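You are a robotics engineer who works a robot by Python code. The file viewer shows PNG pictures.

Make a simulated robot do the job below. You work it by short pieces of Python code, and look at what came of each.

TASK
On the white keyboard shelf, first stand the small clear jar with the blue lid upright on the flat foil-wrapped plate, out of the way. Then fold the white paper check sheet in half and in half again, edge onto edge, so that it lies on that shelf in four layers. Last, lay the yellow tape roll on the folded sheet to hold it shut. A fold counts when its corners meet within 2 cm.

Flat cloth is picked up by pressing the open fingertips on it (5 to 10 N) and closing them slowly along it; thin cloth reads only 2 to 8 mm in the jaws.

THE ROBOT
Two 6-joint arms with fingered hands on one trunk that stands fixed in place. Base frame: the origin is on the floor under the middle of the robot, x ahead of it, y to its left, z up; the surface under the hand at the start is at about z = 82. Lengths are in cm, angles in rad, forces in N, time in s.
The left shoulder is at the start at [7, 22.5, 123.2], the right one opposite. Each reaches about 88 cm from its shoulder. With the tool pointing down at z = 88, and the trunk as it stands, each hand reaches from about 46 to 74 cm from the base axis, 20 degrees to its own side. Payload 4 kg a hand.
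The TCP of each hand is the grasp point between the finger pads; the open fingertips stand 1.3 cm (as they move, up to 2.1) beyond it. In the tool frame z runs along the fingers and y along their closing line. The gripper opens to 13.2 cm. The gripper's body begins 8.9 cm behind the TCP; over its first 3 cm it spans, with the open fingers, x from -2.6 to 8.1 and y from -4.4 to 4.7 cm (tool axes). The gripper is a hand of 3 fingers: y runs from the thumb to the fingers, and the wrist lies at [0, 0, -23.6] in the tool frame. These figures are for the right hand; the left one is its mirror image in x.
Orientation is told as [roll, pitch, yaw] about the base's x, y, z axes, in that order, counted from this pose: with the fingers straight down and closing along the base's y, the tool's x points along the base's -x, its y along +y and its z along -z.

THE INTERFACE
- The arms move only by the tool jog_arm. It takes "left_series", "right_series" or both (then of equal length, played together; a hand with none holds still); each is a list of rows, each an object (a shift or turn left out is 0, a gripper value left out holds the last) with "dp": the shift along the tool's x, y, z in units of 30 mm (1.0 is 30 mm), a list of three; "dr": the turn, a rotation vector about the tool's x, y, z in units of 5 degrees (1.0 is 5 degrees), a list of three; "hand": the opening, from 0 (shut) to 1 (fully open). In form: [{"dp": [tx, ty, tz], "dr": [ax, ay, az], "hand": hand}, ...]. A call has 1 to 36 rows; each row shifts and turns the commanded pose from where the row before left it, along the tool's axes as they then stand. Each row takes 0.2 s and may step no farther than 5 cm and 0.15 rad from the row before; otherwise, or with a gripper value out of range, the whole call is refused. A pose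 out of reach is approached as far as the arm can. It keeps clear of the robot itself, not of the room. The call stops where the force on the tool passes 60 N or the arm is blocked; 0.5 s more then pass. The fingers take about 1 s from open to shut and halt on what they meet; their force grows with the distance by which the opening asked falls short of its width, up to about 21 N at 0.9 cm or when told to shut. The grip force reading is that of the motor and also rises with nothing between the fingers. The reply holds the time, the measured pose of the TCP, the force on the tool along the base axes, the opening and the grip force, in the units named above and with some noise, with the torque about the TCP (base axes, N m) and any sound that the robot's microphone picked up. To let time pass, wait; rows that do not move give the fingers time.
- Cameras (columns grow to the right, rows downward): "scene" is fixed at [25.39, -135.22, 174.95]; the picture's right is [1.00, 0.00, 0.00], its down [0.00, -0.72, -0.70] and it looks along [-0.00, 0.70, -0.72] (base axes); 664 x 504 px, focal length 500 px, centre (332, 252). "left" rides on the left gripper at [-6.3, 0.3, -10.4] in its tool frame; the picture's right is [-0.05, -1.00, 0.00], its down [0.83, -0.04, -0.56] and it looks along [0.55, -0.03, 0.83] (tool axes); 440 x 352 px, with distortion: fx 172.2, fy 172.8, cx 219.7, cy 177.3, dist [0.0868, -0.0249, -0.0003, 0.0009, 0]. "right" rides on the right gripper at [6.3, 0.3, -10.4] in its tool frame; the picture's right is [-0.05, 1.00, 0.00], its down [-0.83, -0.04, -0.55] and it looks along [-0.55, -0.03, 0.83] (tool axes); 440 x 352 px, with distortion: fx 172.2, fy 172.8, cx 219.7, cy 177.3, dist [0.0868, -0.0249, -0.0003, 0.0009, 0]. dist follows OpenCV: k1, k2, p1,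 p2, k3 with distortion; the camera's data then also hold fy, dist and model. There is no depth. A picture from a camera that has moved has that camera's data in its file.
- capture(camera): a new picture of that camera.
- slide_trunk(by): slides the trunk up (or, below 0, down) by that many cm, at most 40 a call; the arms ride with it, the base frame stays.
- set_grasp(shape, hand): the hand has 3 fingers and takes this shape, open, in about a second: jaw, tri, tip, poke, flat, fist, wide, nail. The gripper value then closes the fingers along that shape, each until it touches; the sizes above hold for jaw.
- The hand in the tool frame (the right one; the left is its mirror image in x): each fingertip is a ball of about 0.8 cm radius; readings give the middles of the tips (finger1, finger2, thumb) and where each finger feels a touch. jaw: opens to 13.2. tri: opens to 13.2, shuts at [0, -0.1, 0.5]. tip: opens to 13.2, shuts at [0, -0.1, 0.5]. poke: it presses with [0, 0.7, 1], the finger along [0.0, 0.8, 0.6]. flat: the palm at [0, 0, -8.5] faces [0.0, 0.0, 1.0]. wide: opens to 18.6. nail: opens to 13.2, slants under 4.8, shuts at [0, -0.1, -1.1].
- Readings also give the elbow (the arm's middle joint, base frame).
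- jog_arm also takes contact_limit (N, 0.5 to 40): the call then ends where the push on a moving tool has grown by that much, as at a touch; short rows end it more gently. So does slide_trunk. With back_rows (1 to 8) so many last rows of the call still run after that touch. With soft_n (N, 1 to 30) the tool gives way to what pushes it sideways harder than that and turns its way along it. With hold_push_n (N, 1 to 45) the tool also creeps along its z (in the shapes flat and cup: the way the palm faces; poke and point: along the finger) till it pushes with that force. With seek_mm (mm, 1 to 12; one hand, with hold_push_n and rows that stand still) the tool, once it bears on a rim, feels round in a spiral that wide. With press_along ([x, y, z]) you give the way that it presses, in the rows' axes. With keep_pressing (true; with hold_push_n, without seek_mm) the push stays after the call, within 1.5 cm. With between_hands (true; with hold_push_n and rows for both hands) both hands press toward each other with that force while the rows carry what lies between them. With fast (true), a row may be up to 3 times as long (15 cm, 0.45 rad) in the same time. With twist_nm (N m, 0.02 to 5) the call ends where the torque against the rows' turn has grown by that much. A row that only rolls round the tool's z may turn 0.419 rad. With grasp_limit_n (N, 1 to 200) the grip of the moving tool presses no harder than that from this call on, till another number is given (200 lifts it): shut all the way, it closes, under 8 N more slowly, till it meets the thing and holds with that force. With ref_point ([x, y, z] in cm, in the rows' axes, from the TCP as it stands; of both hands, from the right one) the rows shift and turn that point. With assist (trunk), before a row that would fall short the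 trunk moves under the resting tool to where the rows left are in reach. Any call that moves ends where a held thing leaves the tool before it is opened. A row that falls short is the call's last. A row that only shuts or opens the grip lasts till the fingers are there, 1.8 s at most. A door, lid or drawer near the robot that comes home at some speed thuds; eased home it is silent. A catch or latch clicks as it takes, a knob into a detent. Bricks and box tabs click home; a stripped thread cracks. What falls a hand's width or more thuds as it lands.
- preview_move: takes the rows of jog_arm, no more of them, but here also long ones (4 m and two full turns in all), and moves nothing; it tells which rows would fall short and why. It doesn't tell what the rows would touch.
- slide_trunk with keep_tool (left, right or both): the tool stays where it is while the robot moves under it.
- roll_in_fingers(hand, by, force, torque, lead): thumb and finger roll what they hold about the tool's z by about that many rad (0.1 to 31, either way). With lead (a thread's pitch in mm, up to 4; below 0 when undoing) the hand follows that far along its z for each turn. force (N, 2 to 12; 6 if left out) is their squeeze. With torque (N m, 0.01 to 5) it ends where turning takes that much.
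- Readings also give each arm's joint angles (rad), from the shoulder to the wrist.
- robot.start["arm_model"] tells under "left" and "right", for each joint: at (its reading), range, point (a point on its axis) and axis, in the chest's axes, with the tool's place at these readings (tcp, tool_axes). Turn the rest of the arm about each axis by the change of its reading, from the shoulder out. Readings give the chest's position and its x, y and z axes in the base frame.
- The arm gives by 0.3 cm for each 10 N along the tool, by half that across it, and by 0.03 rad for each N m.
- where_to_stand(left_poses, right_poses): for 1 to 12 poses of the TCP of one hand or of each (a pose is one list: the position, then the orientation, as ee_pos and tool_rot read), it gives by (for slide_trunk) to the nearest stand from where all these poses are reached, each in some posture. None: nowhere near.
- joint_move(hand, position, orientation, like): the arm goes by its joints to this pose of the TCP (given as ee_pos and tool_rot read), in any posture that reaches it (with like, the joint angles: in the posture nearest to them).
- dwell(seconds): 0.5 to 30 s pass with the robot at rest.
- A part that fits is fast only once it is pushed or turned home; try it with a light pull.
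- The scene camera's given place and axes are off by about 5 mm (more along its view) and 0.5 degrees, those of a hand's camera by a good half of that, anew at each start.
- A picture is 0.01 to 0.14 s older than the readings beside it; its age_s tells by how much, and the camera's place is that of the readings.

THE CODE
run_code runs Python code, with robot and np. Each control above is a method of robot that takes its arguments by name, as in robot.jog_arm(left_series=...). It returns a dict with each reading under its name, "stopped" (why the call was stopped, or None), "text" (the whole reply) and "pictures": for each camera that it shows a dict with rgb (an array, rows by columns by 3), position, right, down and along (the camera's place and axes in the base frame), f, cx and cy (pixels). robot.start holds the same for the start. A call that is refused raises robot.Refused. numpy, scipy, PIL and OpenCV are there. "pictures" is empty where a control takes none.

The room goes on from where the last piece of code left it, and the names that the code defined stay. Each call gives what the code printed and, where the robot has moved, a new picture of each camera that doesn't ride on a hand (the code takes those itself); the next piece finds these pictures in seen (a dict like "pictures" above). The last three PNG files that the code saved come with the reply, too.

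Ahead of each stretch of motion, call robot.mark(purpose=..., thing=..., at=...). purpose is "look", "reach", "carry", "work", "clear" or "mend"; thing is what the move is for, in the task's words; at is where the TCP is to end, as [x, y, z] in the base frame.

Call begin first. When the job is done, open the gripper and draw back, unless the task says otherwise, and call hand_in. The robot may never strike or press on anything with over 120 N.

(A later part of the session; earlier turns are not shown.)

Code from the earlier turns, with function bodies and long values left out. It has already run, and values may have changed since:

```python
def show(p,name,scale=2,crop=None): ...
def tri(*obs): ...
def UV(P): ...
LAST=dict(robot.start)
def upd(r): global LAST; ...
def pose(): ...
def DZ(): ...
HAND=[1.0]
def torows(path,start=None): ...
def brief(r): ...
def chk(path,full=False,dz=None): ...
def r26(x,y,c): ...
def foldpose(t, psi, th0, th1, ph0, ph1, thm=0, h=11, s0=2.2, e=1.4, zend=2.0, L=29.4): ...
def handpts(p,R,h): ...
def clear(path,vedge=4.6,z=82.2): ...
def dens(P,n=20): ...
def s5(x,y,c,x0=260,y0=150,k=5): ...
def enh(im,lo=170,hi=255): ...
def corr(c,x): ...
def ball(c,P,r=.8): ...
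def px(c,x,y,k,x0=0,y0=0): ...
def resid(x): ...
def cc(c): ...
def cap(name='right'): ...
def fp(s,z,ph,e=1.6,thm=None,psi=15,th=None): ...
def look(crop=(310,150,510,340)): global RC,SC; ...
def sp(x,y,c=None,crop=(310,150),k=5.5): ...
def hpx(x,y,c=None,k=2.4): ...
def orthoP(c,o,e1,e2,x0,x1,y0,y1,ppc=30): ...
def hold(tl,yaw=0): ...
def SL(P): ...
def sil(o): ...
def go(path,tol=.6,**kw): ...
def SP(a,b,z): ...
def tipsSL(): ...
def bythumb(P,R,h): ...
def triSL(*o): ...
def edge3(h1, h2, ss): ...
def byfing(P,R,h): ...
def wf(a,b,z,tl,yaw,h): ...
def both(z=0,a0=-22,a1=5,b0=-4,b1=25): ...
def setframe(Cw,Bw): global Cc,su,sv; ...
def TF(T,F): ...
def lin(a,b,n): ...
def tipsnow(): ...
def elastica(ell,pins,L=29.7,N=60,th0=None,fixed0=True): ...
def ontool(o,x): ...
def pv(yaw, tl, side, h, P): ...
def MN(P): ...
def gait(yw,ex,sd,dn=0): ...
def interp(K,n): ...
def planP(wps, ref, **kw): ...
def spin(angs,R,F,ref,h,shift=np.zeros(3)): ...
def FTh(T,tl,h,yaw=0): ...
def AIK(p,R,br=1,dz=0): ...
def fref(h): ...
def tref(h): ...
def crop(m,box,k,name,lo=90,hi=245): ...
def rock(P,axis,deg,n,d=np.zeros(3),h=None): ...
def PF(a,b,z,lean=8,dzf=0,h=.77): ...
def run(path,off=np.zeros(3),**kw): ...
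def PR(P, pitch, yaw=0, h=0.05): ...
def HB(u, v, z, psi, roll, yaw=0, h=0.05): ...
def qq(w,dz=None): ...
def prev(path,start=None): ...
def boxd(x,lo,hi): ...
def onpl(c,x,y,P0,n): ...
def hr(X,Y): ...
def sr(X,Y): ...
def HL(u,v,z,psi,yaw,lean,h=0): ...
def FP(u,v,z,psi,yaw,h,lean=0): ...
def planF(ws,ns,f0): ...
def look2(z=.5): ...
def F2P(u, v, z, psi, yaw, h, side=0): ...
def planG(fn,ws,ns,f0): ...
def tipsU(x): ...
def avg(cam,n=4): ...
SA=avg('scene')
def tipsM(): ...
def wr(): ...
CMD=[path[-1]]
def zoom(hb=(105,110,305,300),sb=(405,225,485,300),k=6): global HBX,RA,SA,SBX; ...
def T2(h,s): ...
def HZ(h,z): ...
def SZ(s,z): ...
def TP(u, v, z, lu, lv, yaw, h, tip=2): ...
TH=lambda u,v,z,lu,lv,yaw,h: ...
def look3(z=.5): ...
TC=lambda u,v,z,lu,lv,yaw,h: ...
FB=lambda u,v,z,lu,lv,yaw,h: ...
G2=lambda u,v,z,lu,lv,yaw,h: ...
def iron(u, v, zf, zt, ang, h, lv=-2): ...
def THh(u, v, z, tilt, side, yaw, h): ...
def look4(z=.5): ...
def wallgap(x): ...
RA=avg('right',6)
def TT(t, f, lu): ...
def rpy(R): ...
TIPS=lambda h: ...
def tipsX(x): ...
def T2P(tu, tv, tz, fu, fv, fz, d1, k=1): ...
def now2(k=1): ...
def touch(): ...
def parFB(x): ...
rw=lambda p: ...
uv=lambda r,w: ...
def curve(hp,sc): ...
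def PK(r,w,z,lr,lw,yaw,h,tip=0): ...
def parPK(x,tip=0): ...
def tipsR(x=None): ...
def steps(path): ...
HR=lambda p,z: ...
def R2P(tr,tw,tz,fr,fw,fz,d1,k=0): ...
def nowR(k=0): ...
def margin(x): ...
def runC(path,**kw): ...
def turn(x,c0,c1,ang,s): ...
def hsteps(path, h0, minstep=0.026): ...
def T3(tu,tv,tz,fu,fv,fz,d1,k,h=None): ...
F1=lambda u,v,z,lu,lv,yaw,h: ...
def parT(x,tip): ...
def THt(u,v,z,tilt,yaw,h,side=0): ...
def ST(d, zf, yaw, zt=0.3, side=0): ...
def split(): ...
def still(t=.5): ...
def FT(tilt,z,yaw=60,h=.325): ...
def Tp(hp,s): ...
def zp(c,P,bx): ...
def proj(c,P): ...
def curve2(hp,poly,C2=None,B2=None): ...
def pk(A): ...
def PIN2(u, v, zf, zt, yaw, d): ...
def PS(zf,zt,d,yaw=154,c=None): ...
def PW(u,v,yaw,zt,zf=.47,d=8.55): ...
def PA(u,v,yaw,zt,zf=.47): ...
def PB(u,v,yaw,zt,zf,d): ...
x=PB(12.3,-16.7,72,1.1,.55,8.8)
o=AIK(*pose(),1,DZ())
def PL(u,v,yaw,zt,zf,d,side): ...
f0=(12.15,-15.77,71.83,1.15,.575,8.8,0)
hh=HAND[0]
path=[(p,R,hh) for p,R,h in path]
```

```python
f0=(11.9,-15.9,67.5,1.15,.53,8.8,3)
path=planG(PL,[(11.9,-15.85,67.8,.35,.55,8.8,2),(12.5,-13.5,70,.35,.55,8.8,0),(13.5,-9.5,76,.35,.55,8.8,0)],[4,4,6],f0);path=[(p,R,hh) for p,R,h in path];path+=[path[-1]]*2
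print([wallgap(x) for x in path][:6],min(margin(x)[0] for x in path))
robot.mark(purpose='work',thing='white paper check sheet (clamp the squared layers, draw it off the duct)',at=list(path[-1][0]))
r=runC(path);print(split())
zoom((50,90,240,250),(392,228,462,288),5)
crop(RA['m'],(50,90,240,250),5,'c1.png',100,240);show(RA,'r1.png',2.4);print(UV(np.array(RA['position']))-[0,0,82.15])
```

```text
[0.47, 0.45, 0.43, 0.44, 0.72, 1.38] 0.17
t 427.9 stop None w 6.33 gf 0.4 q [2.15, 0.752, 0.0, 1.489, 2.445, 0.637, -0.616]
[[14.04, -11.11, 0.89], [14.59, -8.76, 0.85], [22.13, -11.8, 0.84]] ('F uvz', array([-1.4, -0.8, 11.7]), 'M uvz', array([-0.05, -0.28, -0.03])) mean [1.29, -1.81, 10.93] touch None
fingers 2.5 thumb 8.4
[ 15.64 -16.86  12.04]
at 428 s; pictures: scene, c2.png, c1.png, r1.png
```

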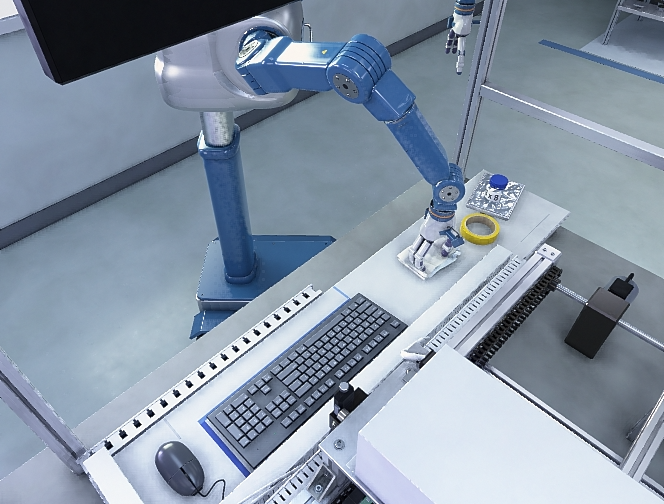

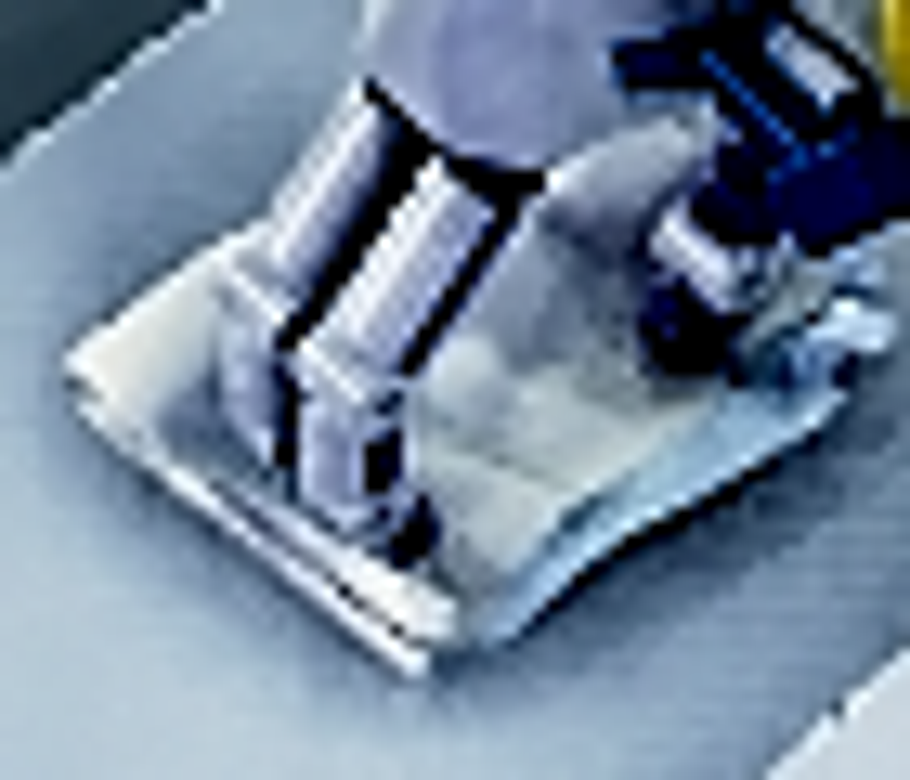

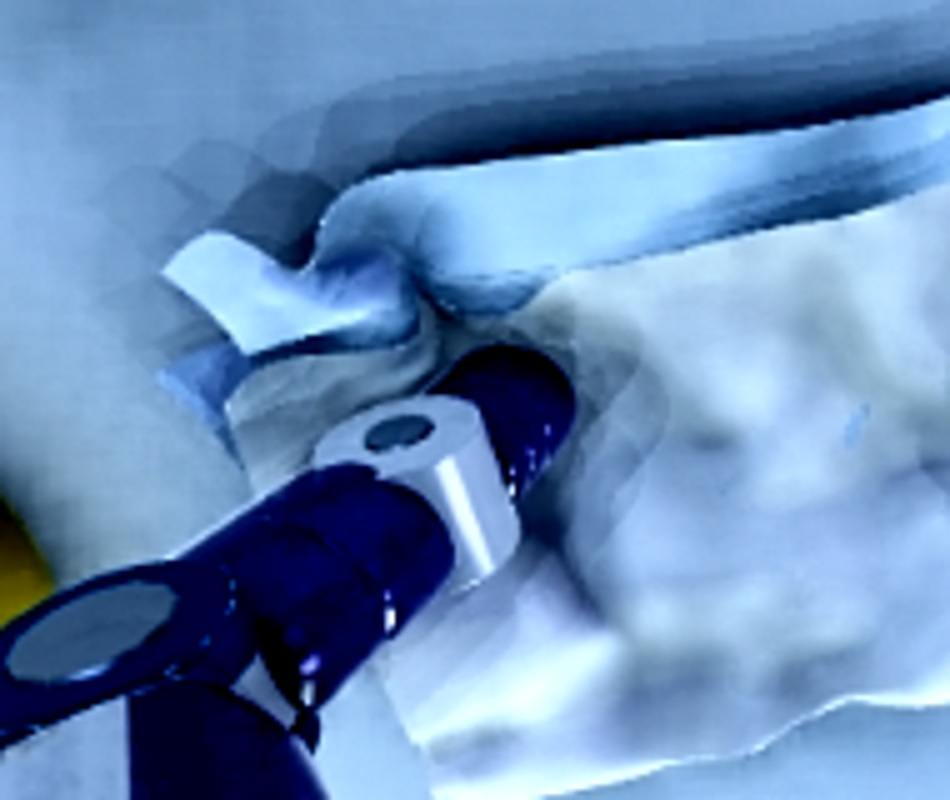

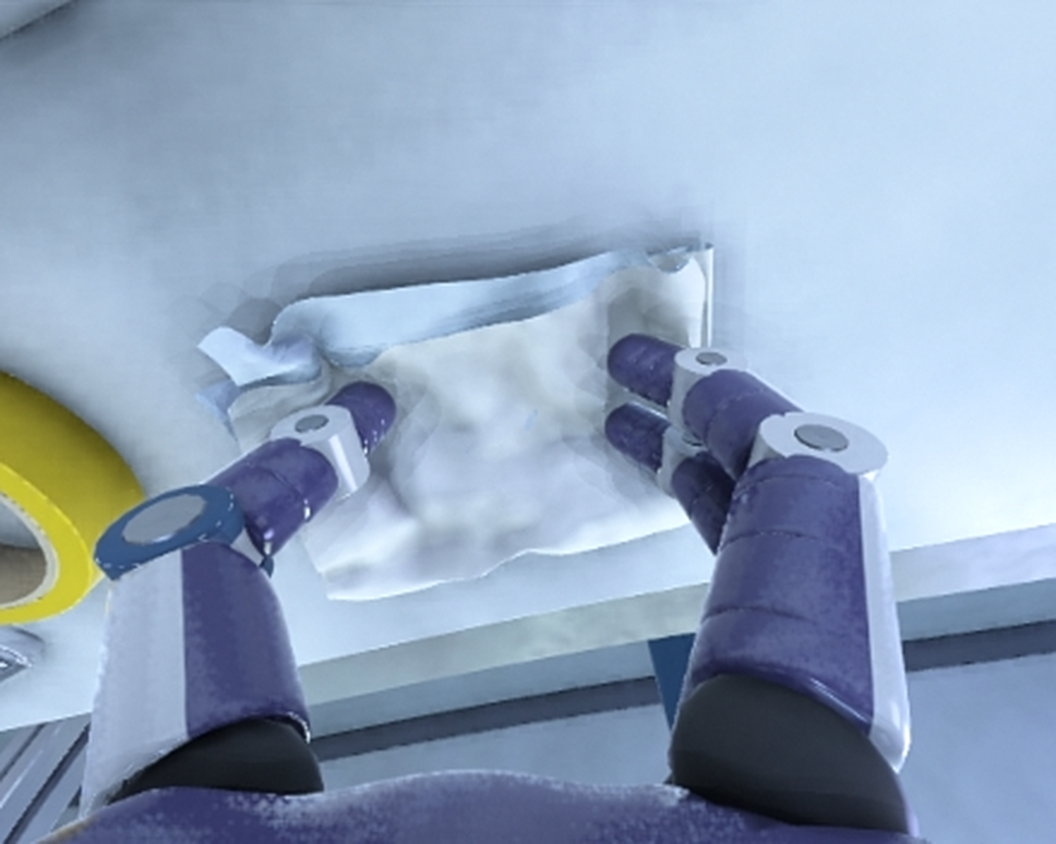

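```python
for n,h in [('D',(228,408)),('Dp',(163,272)),('A',(160,378)),('L3edge',(390,175)),('L3edge2',(700,140)),('L4edge',(570,270)),('L4edge notch',(470,318)),('fold end',(432,795))]: print(n,[HZ(h,z).tolist() for z in (.2,1,1.5,2,3)])
print(T2((163,272),(895,325)),T2((205,235),(880,345)),T2((160,378),(880,265)),T2((390,175),(840,410)),T2((228,408),(790,240)))
look4(1.0)
```

```text
D [[26.8, -12.7], [26.0, -13.0], [25.6, -13.2], [25.1, -13.3], [24.2, -13.7]]
Dp [[26.1, -14.8], [25.4, -15.0], [25.0, -15.0], [24.5, -15.1], [23.6, -15.3]]
A [[27.4, -13.4], [26.6, -13.7], [26.1, -13.8], [25.6, -14.0], [24.6, -14.2]]
L3edge [[22.4, -15.1], [22.0, -15.3], [21.7, -15.3], [21.4, -15.4], [20.8, -15.6]]
L3edge2 [[18.3, -14.4], [18.1, -14.6], [18.0, -14.7], [17.9, -14.8], [17.7, -15.0]]
L4edge [[20.8, -13.3], [20.4, -13.5], [20.2, -13.7], [20.0, -13.8], [19.6, -14.1]]
L4edge notch [[22.5, -13.0], [22.1, -13.3], [21.8, -13.4], [21.5, -13.6], [20.9, -13.9]]
fold end [[29.2, -3.2], [28.3, -4.1], [27.7, -4.7], [27.1, -5.2], [26.0, -6.4]]
(array([ 23.1, -15.4,   3.4]), 0.19) (array([ 22.3, -15.5,   3.5]), 0.2) (array([ 22.9, -14.7,   4.6]), 0.08) (array([ 21.3, -15.4,   2.2]), 0.0) (array([ 12.4, -18. ,  15.2]), 0.2)
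at 428 s; pictures: r1.png, s.png, o1.png
```

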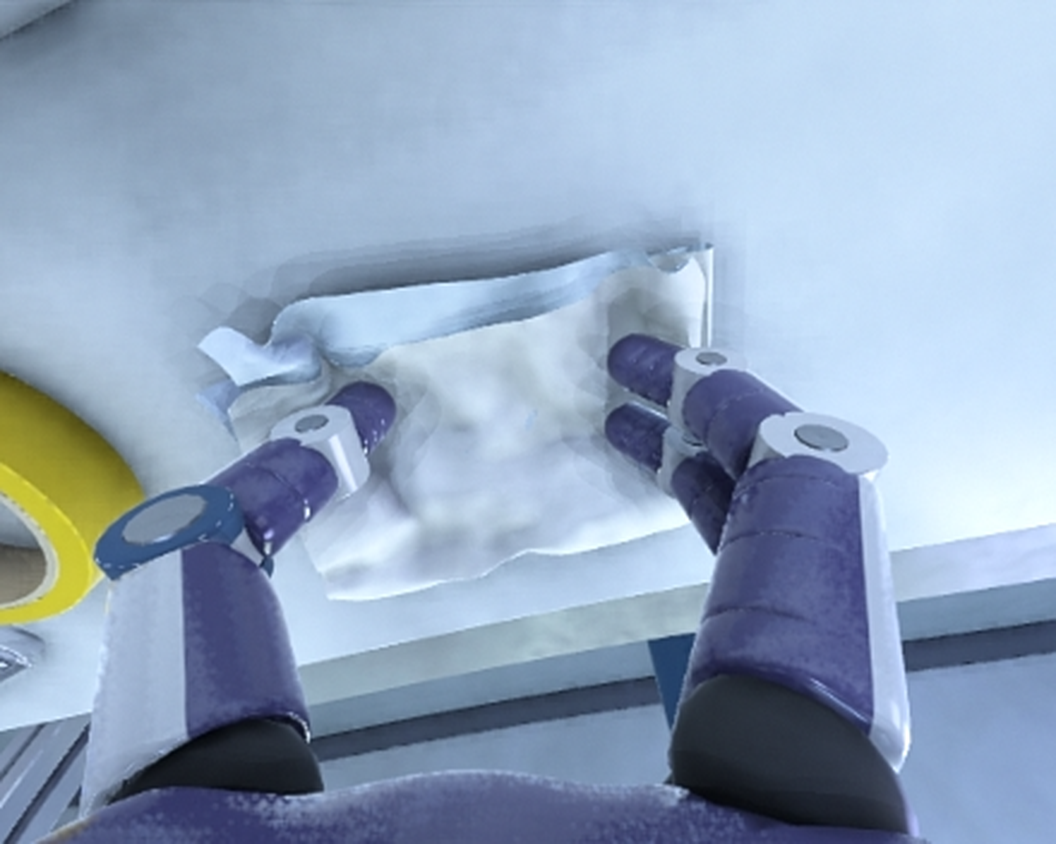

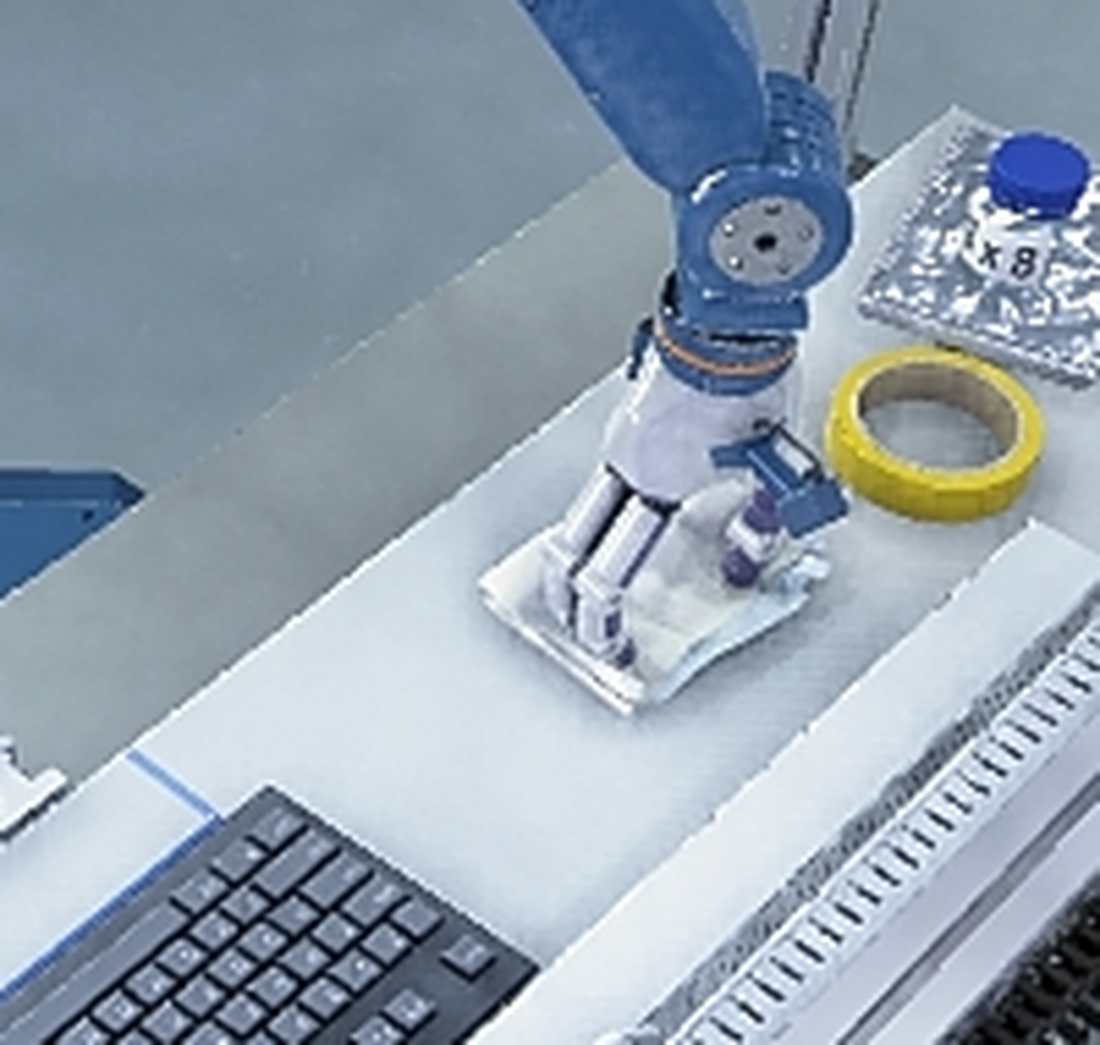

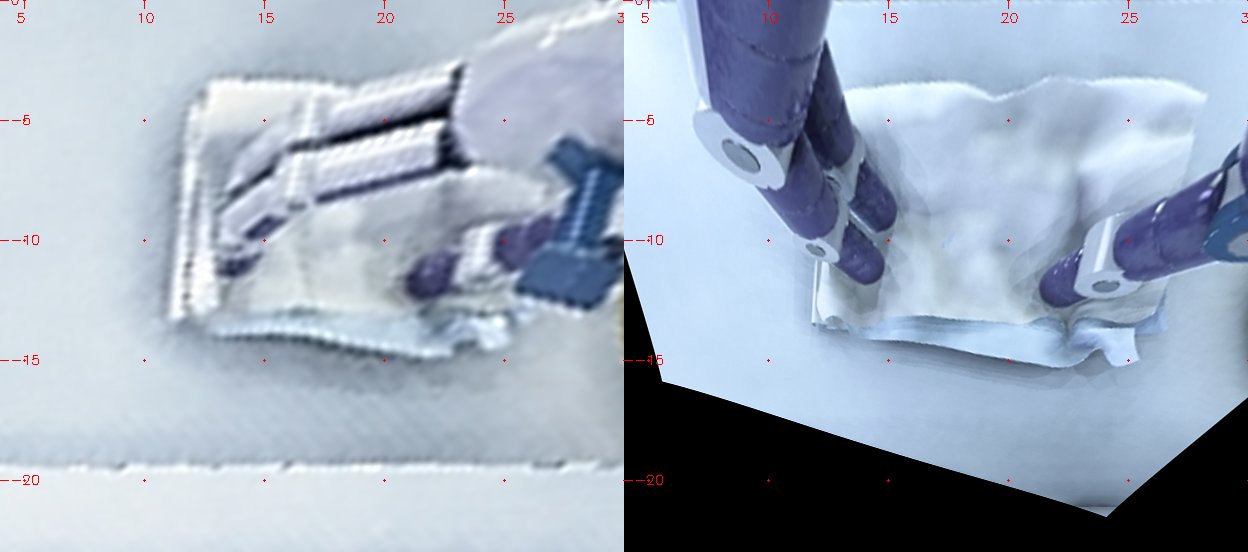

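```python
m=np.array(tipsM())[:2].mean(0);print(m,CMD[0][2])
path=[PL(13.5,-9.5,76,zt,zf,8.8,0) for zt,zf in ((.5,.5),(.62,.45))];path=[(p,R,HAND[0]) for p,R,h in path]
path+=[PL(13.9,-9.65,76,.62,.45,d,0) for d in (9.5,10.2)]
path+=[path[-1]]*2
print([round(x[2],3) for x in path])
robot.mark(purpose='work',thing='white paper check sheet (iron the corners flat)',at=list(path[-1][0]))
r=runC(path);print(split())
zoom((40,90,230,250),(392,228,462,288),5)
crop(RA['m'],(40,90,230,250),5,'c1.png',100,240);print(UV(np.array(RA['position']))-[0,0,82.15])
```

```text
[14.31 -9.93  0.87] 0.5374388711945549
[np.float64(0.537), np.float64(0.537), np.float64(0.59), np.float64(0.643), np.float64(0.643), np.float64(0.643)]
t 429.5 stop None w 8.08 gf 0.1 q [2.14, 0.735, 0.0, 1.475, 2.498, 0.62, -0.648]
[[13.98, -11.03, 0.88], [14.6, -8.63, 0.79], [23.46, -12.2, 0.96]] ('F uvz', array([ 1.1,  0.9, 13.1]), 'M uvz', array([ 0.18,  0.4 , -0.01])) mean [0.18, 1.55, 12.23] touch None
fingers 10.7 thumb 1.5
[ 16.52 -16.99  12.14]
at 430 s; pictures: scene, c2.png, c1.png
```

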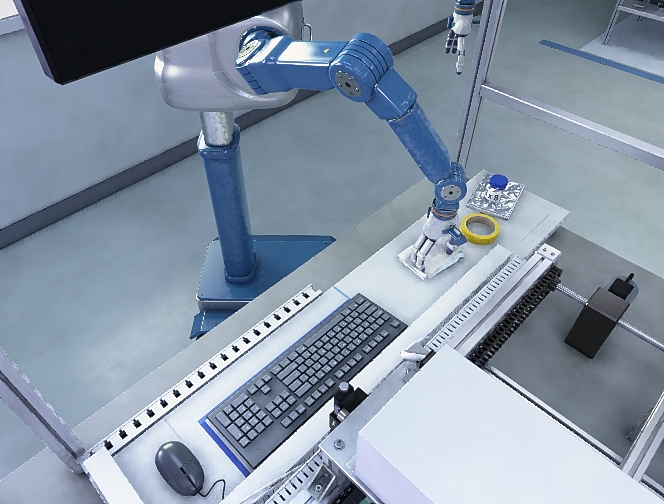

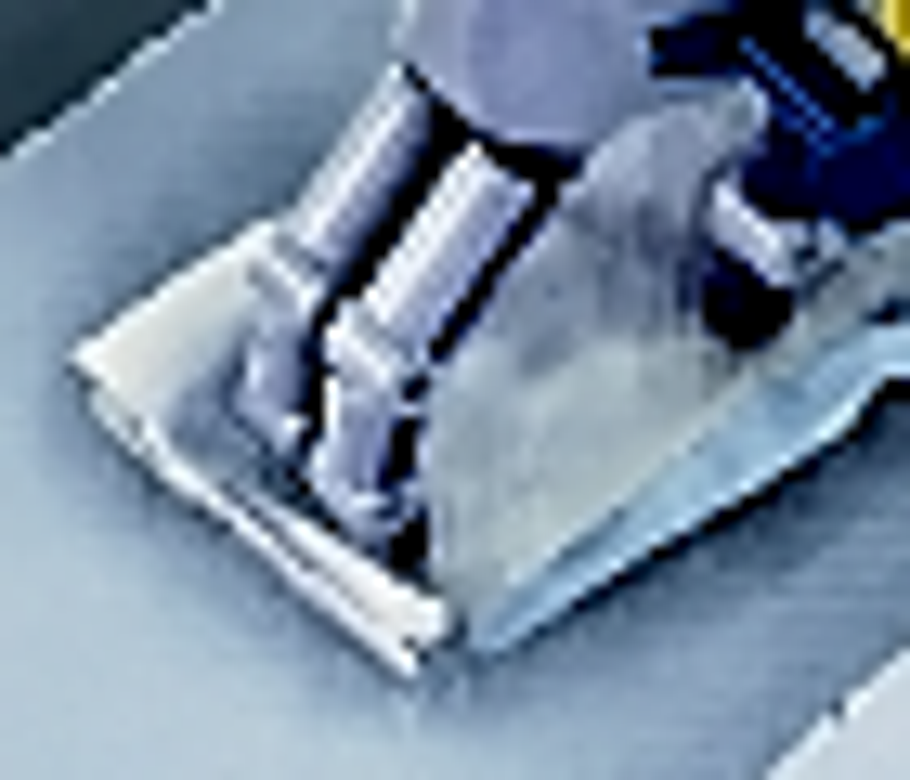

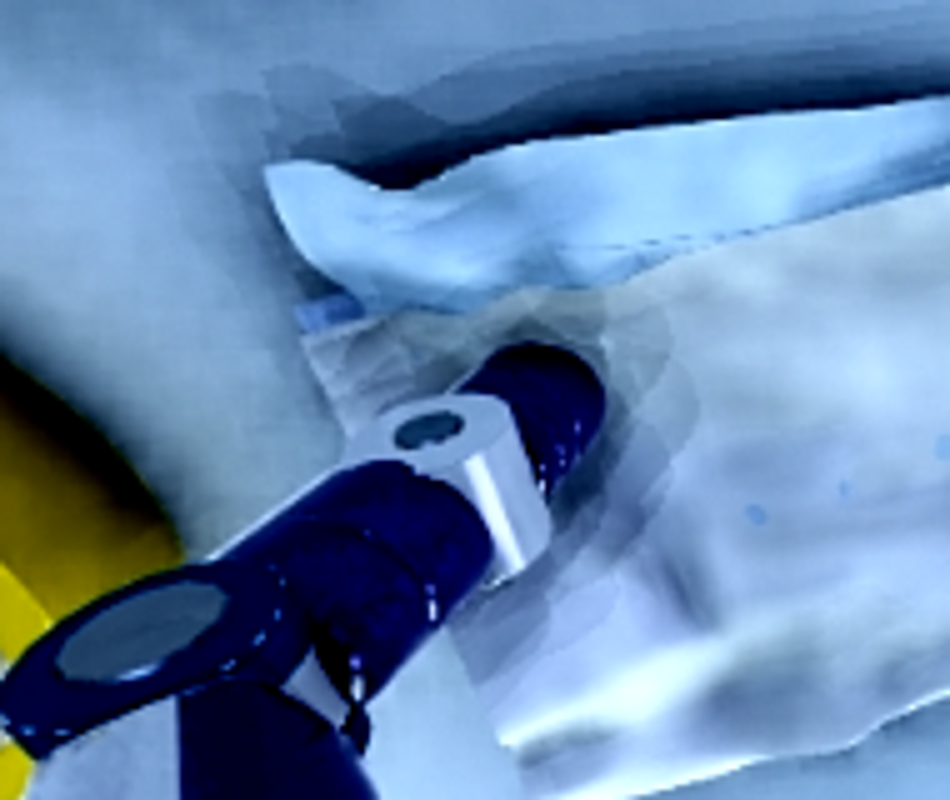

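```python
zoom((40,90,230,250),(420,228,480,278),5)
crop(SA['m'],(420,228,480,278),13,'c2.png',110,250)
for n,h in [('D',(302,338)),('Dp',(266,168)),('A',(297,308)),('L3edge',(520,145)),('L3edge2',(800,112)),('L4edge',(600,290)),('L4edge2',(800,225)),('fold end',(522,795))]: print(n,[HZ(h,z).tolist() for z in (.2,1,1.5,2,3)])
crop(RA['m'],(70,105,150,185),12,'c1.png',110,220)
```

```text
D [[27.1, -13.8], [26.4, -14.0], [25.9, -14.1], [25.5, -14.3], [24.6, -14.5]]
Dp [[25.8, -16.0], [25.2, -16.1], [24.8, -16.1], [24.4, -16.2], [23.6, -16.3]]
A [[26.8, -14.2], [26.1, -14.4], [25.7, -14.5], [25.3, -14.6], [24.4, -14.9]]
L3edge [[22.5, -15.4], [22.1, -15.5], [21.8, -15.6], [21.6, -15.6], [21.1, -15.8]]
L3edge2 [[18.7, -14.7], [18.6, -14.9], [18.5, -15.0], [18.4, -15.1], [18.2, -15.3]]
L4edge [[22.5, -13.2], [22.1, -13.5], [21.8, -13.6], [21.6, -13.8], [21.1, -14.1]]
L4edge2 [[19.3, -13.3], [19.1, -13.6], [19.0, -13.7], [18.8, -13.9], [18.6, -14.2]]
fold end [[29.8, -2.8], [29.0, -3.7], [28.4, -4.3], [27.8, -4.9], [26.7, -6.1]]
at 430 s; pictures: c2.png, c1.png
```

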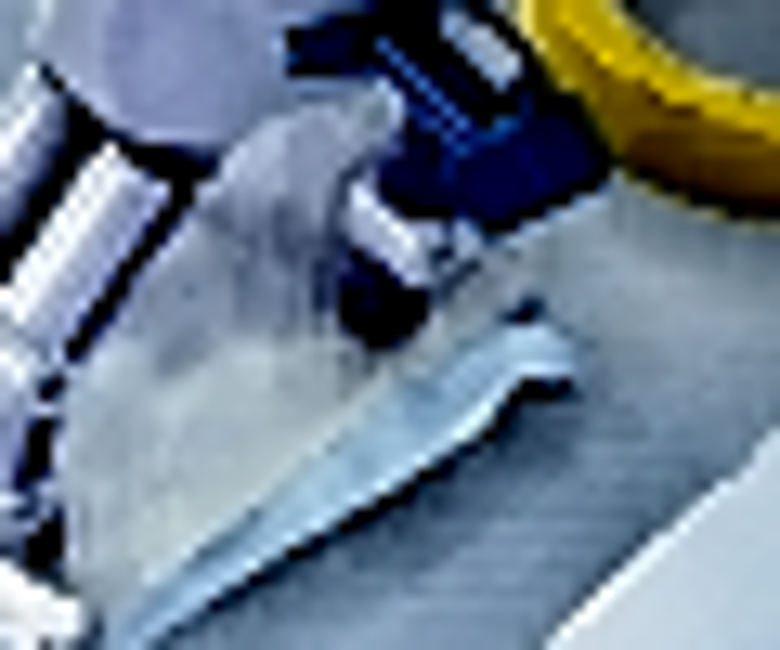

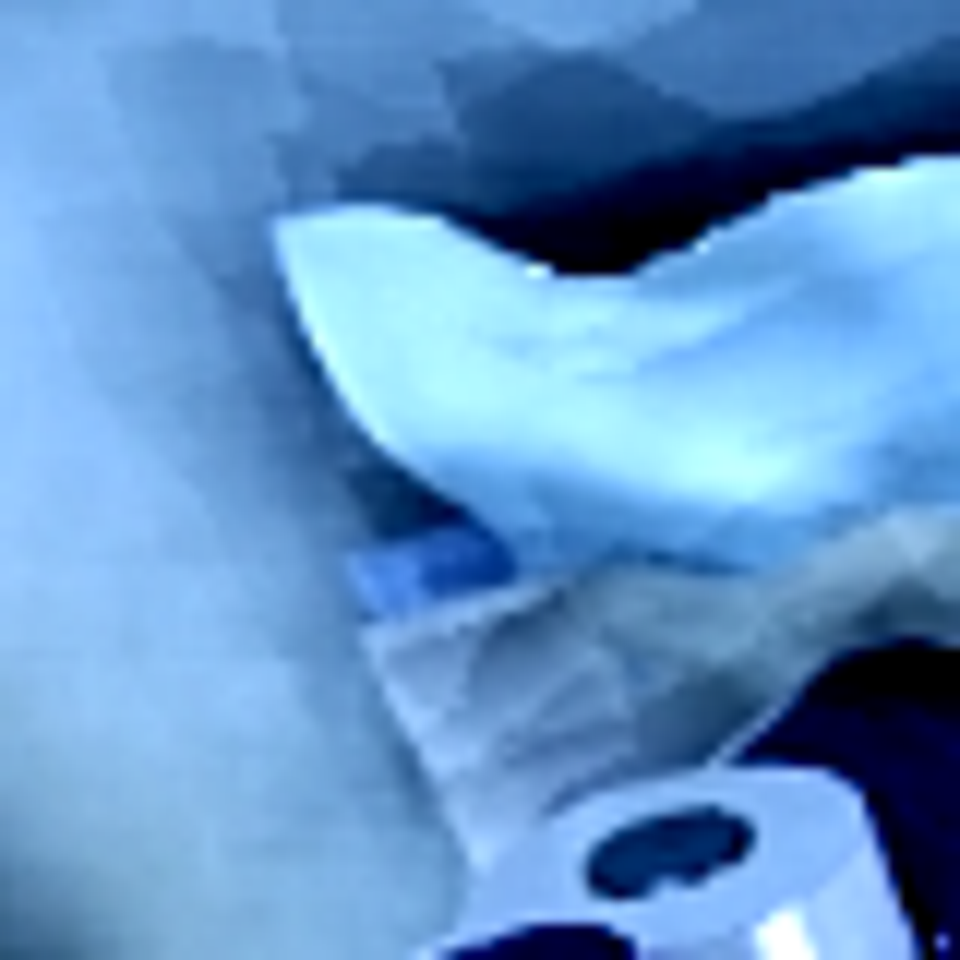

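```python
hh=HAND[0]
f0=(13.9,-9.65,76,.62,.45,10.2,0)
path=planG(PL,[(13.9,-6.9,77,.62,.5,10.2,0),(13.9,-6.8,77,1.4,.62,10.2,0),(13.9,-6.8,77,2.6,1.2,10.2,0),(13.9,-6.8,77,4.2,2.8,10.2,0),(14,-6.8,78,6,5,10.2,0)],[6,3,3,3,2],f0)
path=[(p,R,hh) for p,R,h in path]
print(steps(path),min(margin(x)[0] for x in path))
for a in [(23.4,-11,.3,5,172,.2),(23.4,-11,.3,30,172,0),(23.4,-11,5,0,172,.3)]: print(margin(THt(*a)),wallgap(THt(*a)))
robot.mark(purpose='clear',thing='white paper check sheet',at=list(path[-1][0]))
r=runC(path)
look4(1.0)
```

```text
0.028 0.41
(0.28, 2.58) 2.72
(0.72, 1.06) 6.83
(0.17, 2.7) 3.39
t 433.6 stop None w 8.46 gf 0.1 q [2.426, 0.935, 0.0, 1.721, 2.138, 0.668, -0.443]
[[13.7, -7.82, 4.68], [14.06, -5.45, 4.69], [23.99, -8.81, 5.86]] ('F uvz', array([-0.3,  1.3,  0.3]), 'M uvz', array([0.  , 0.  , 0.03])) mean None touch None
at 434 s; pictures: scene, r1.png, s.png, o1.png
```

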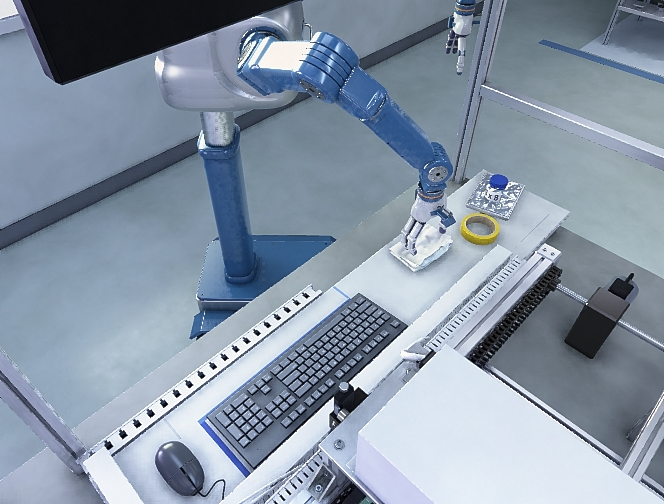

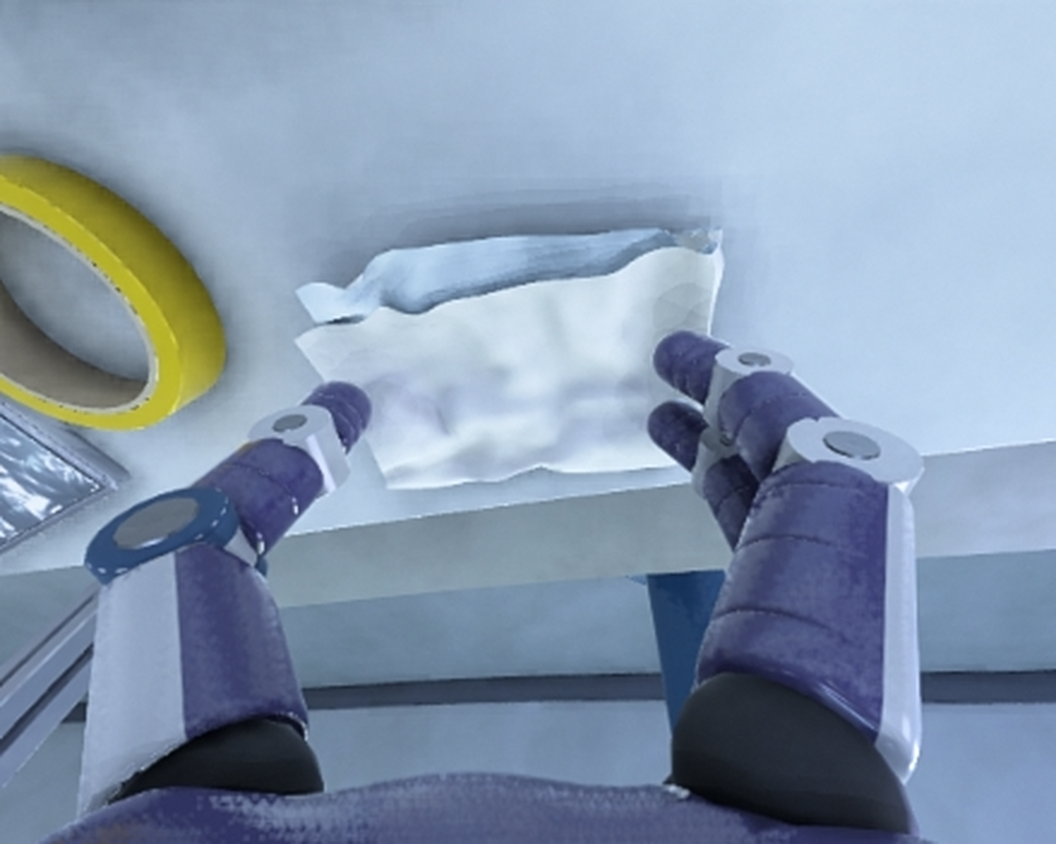

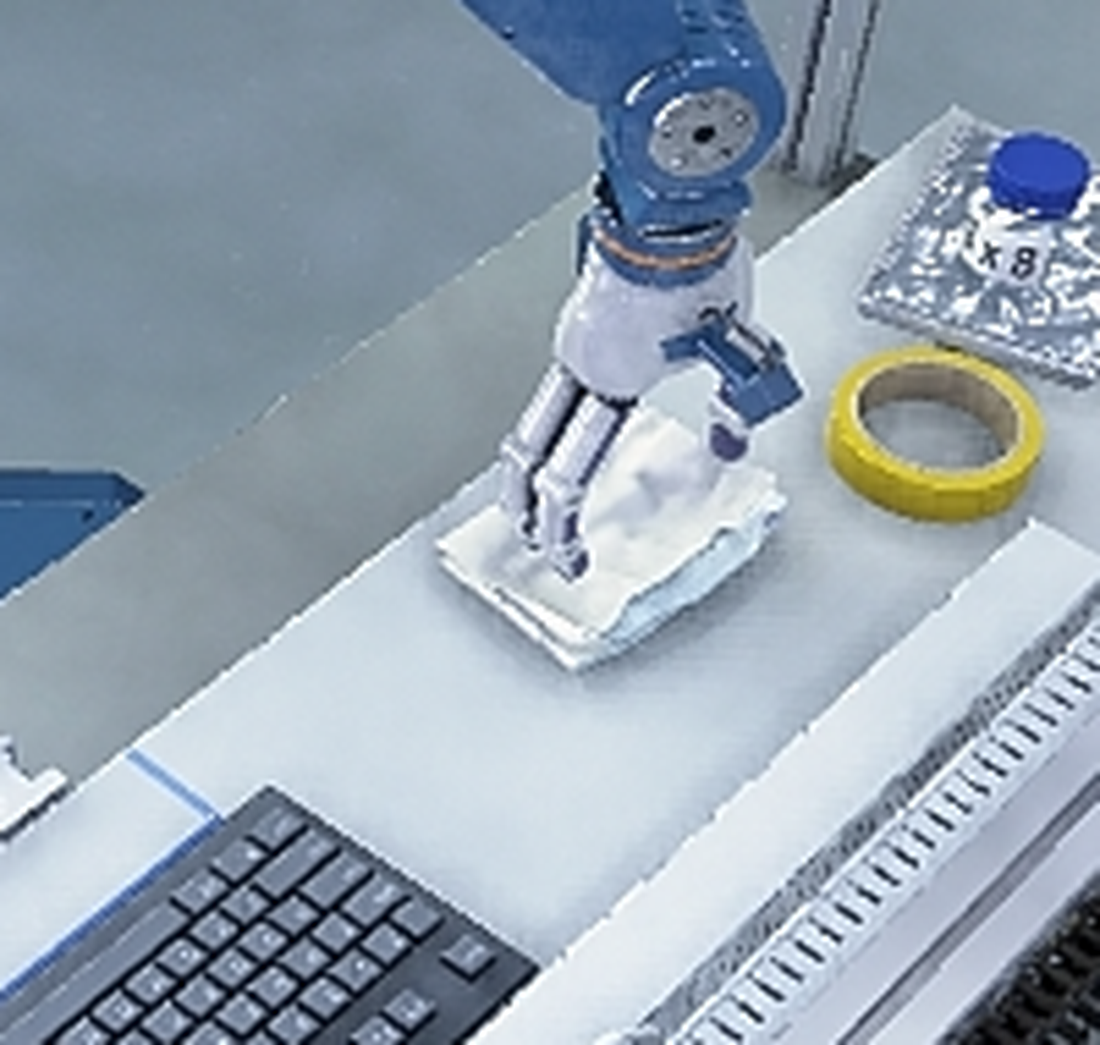

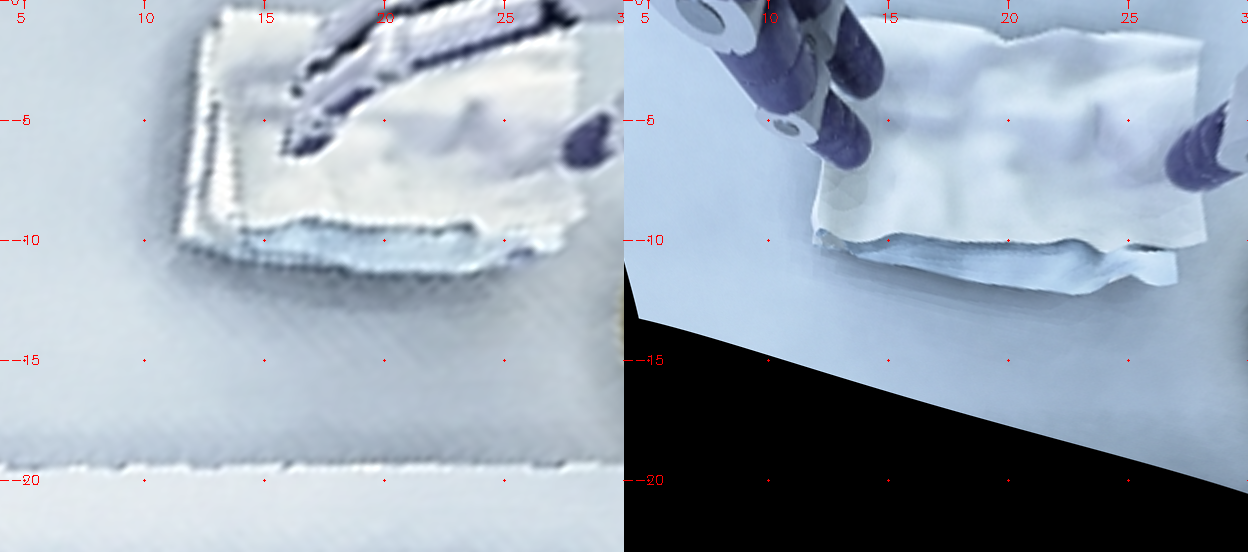

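```python
zoom((110,100,200,170),(410,226,470,276),12)
crop(RA['m'],(110,100,200,170),12,'c3.png',130,245)
RAtop,HBXtop=RA,HBX;SAtop=SA
f0=parFB(CMD[0]);print(np.round(f0,2))
xa=THt(24,-9.8,5.2,6,174,.3);fa_=parFB(xa);print(np.round(fa_,1))
path=planG(FB,[(21.5,-9.5,6.6,0,6,125,.46),fa_],[7,7],f0)
print(steps(path),min(margin(x)[0] for x in path),[round(float(tipsX(x)[:,2].min()),1) for x in path])
robot.mark(purpose='reach',thing='free corner of the white paper check sheet',at=list(path[-1][0]))
r=runC(path)
zoom((160,100,290,200),(410,226,470,276),8)
crop(RA['m'],(160,100,290,200),8,'c1.png',110,245);print(UV(np.array(RA['position']))-[0,0,82.15])
```

```text
[18.89 -7.84  5.96 -4.93  1.05 78.    0.64]
[ 23.7 -12.6   5.9   0.6   6.  174.    0.3]
0.124 0.41 [5.2, 5.5, 5.7, 5.9, 6.0, 6.0, 5.9, 5.9, 5.8, 5.7, 5.6, 5.5, 5.4, 5.2]
t 436.7 stop None w 3.99 gf 0.0 q [2.218, 0.609, 0.0, 1.504, 2.442, 0.616, -2.208]
[[24.48, -15.47, 5.8], [22.16, -15.39, 5.82], [23.83, -9.92, 5.32]] ('F uvz', array([0.4, 0.4, 0. ]), 'M uvz', array([ 0.02, -0.02, -0.01])) mean None touch None
[ 30.21 -12.96  16.54]
at 437 s; pictures: scene, c3.png, c2.png, c1.png
```

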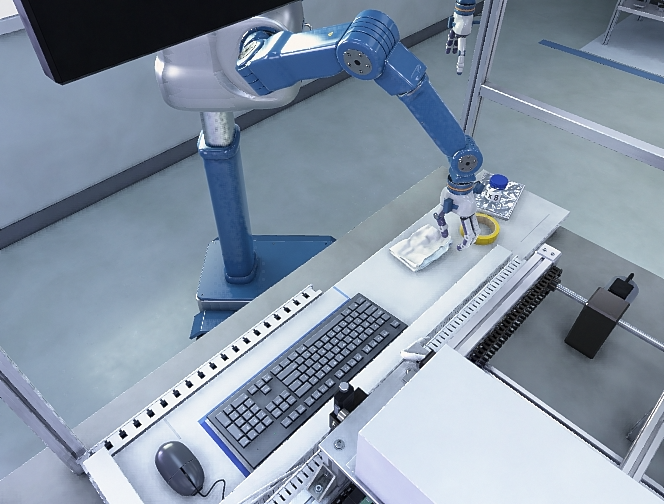

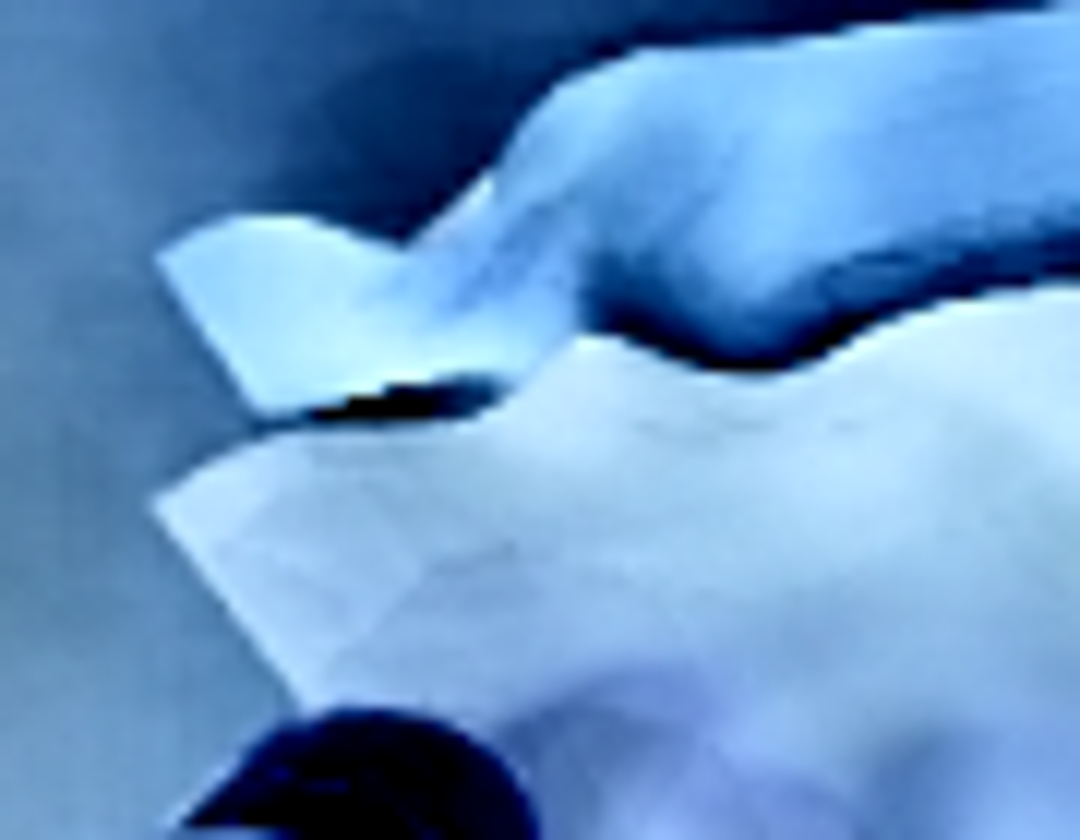

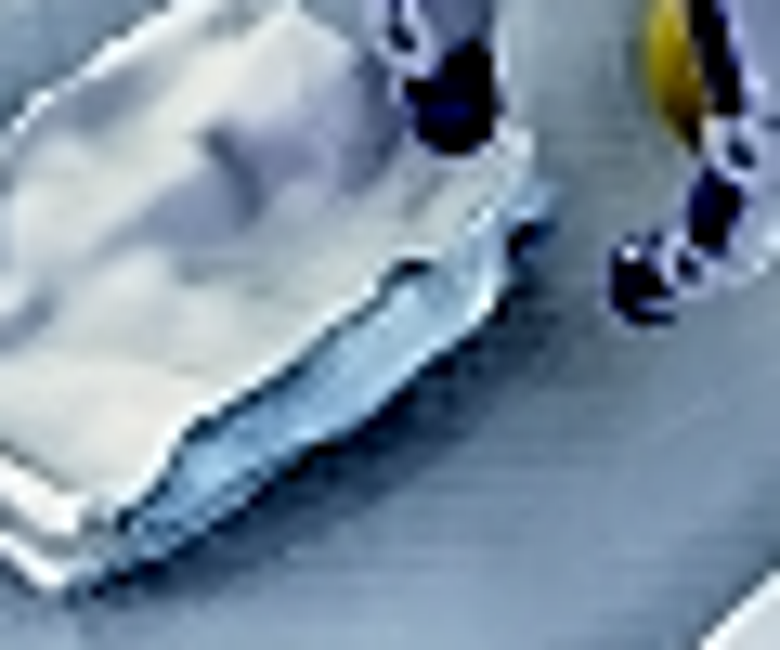

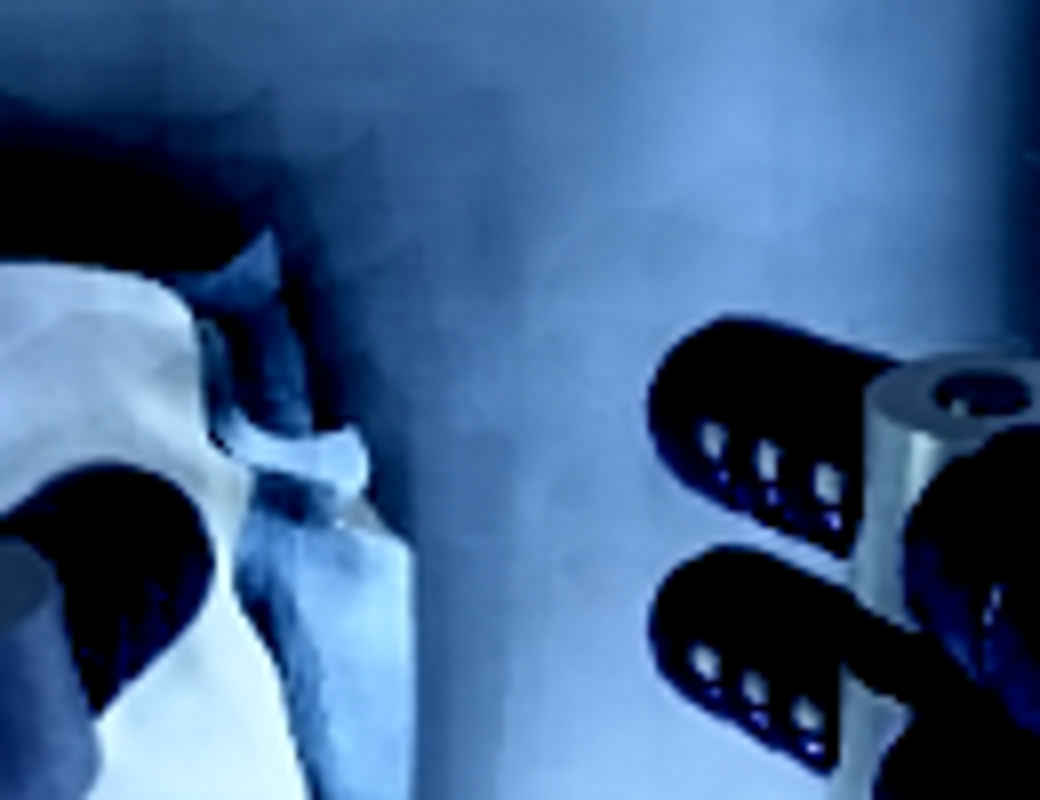

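```python
def TT2(h,t):
    P,e=tri(px(RA,h[0],h[1],HBX[2],HBX[0],HBX[1]),px(RAtop,t[0],t[1],HBXtop[2],HBXtop[0],HBXtop[1]));return (UV(P)-[0,0,82.15]).round(2).tolist(),e[0]
print('D',TT2((185,305),(150,505)),'Dp',TT2((352,428),(158,258)))
print('L3 edge',curve2([(352,428),(368,465),(345,505),(380,532),(412,548),(414,700)],[(158,258),(230,215),(300,218),(410,250),(490,180),(560,85),(640,50),(1050,5)]).round(1))
print('L4 edge',curve2([(185,305),(205,420),(250,465),(232,570),(290,700)],[(150,505),(270,432),(480,415),(580,335),(750,375),(900,320),(1070,288)]).round(1))
print('A',[(z,HZ((268,230),z).tolist()) for z in (0,.5,1,1.5,2)])
print('tab free edge',TT2((232,420),(262,415)))
look();crop(RA['m'],(100,90,260,200),7,'c1.png',60,220)
```

```text
D ([25.78, -10.76, 4.02], 0.02) Dp ([24.48, -12.13, 4.44], 0.06)
L3 edge [[ 24.  -12.    3.4   0. ]
 [ 23.8 -12.1   3.9   0. ]
 [ 23.3 -11.8   3.8   0. ]
 [ 23.3 -12.1   4.4   0. ]
 [ 22.4 -12.3   3.3   0. ]
 [ 22.2 -12.2   5.8   0. ]]
L4 edge [[ 25.7 -10.8   3.8   0. ]
 [ 23.3 -10.1   0.9   0. ]
 [ 24.5 -11.1   4.9   0. ]
 [ 20.5  -9.7  -0.1   0. ]
 [ 20.2 -10.4   2.7   0. ]]
A [(0, [25.1, -11.3]), (0.5, [25.2, -11.3]), (1, [25.4, -11.4]), (1.5, [25.5, -11.4]), (2, [25.7, -11.5])]
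tab free edge ([24.64, -11.04, 4.12], 0.11)
at 437 s; pictures: r1.png, s.png, c1.png
```

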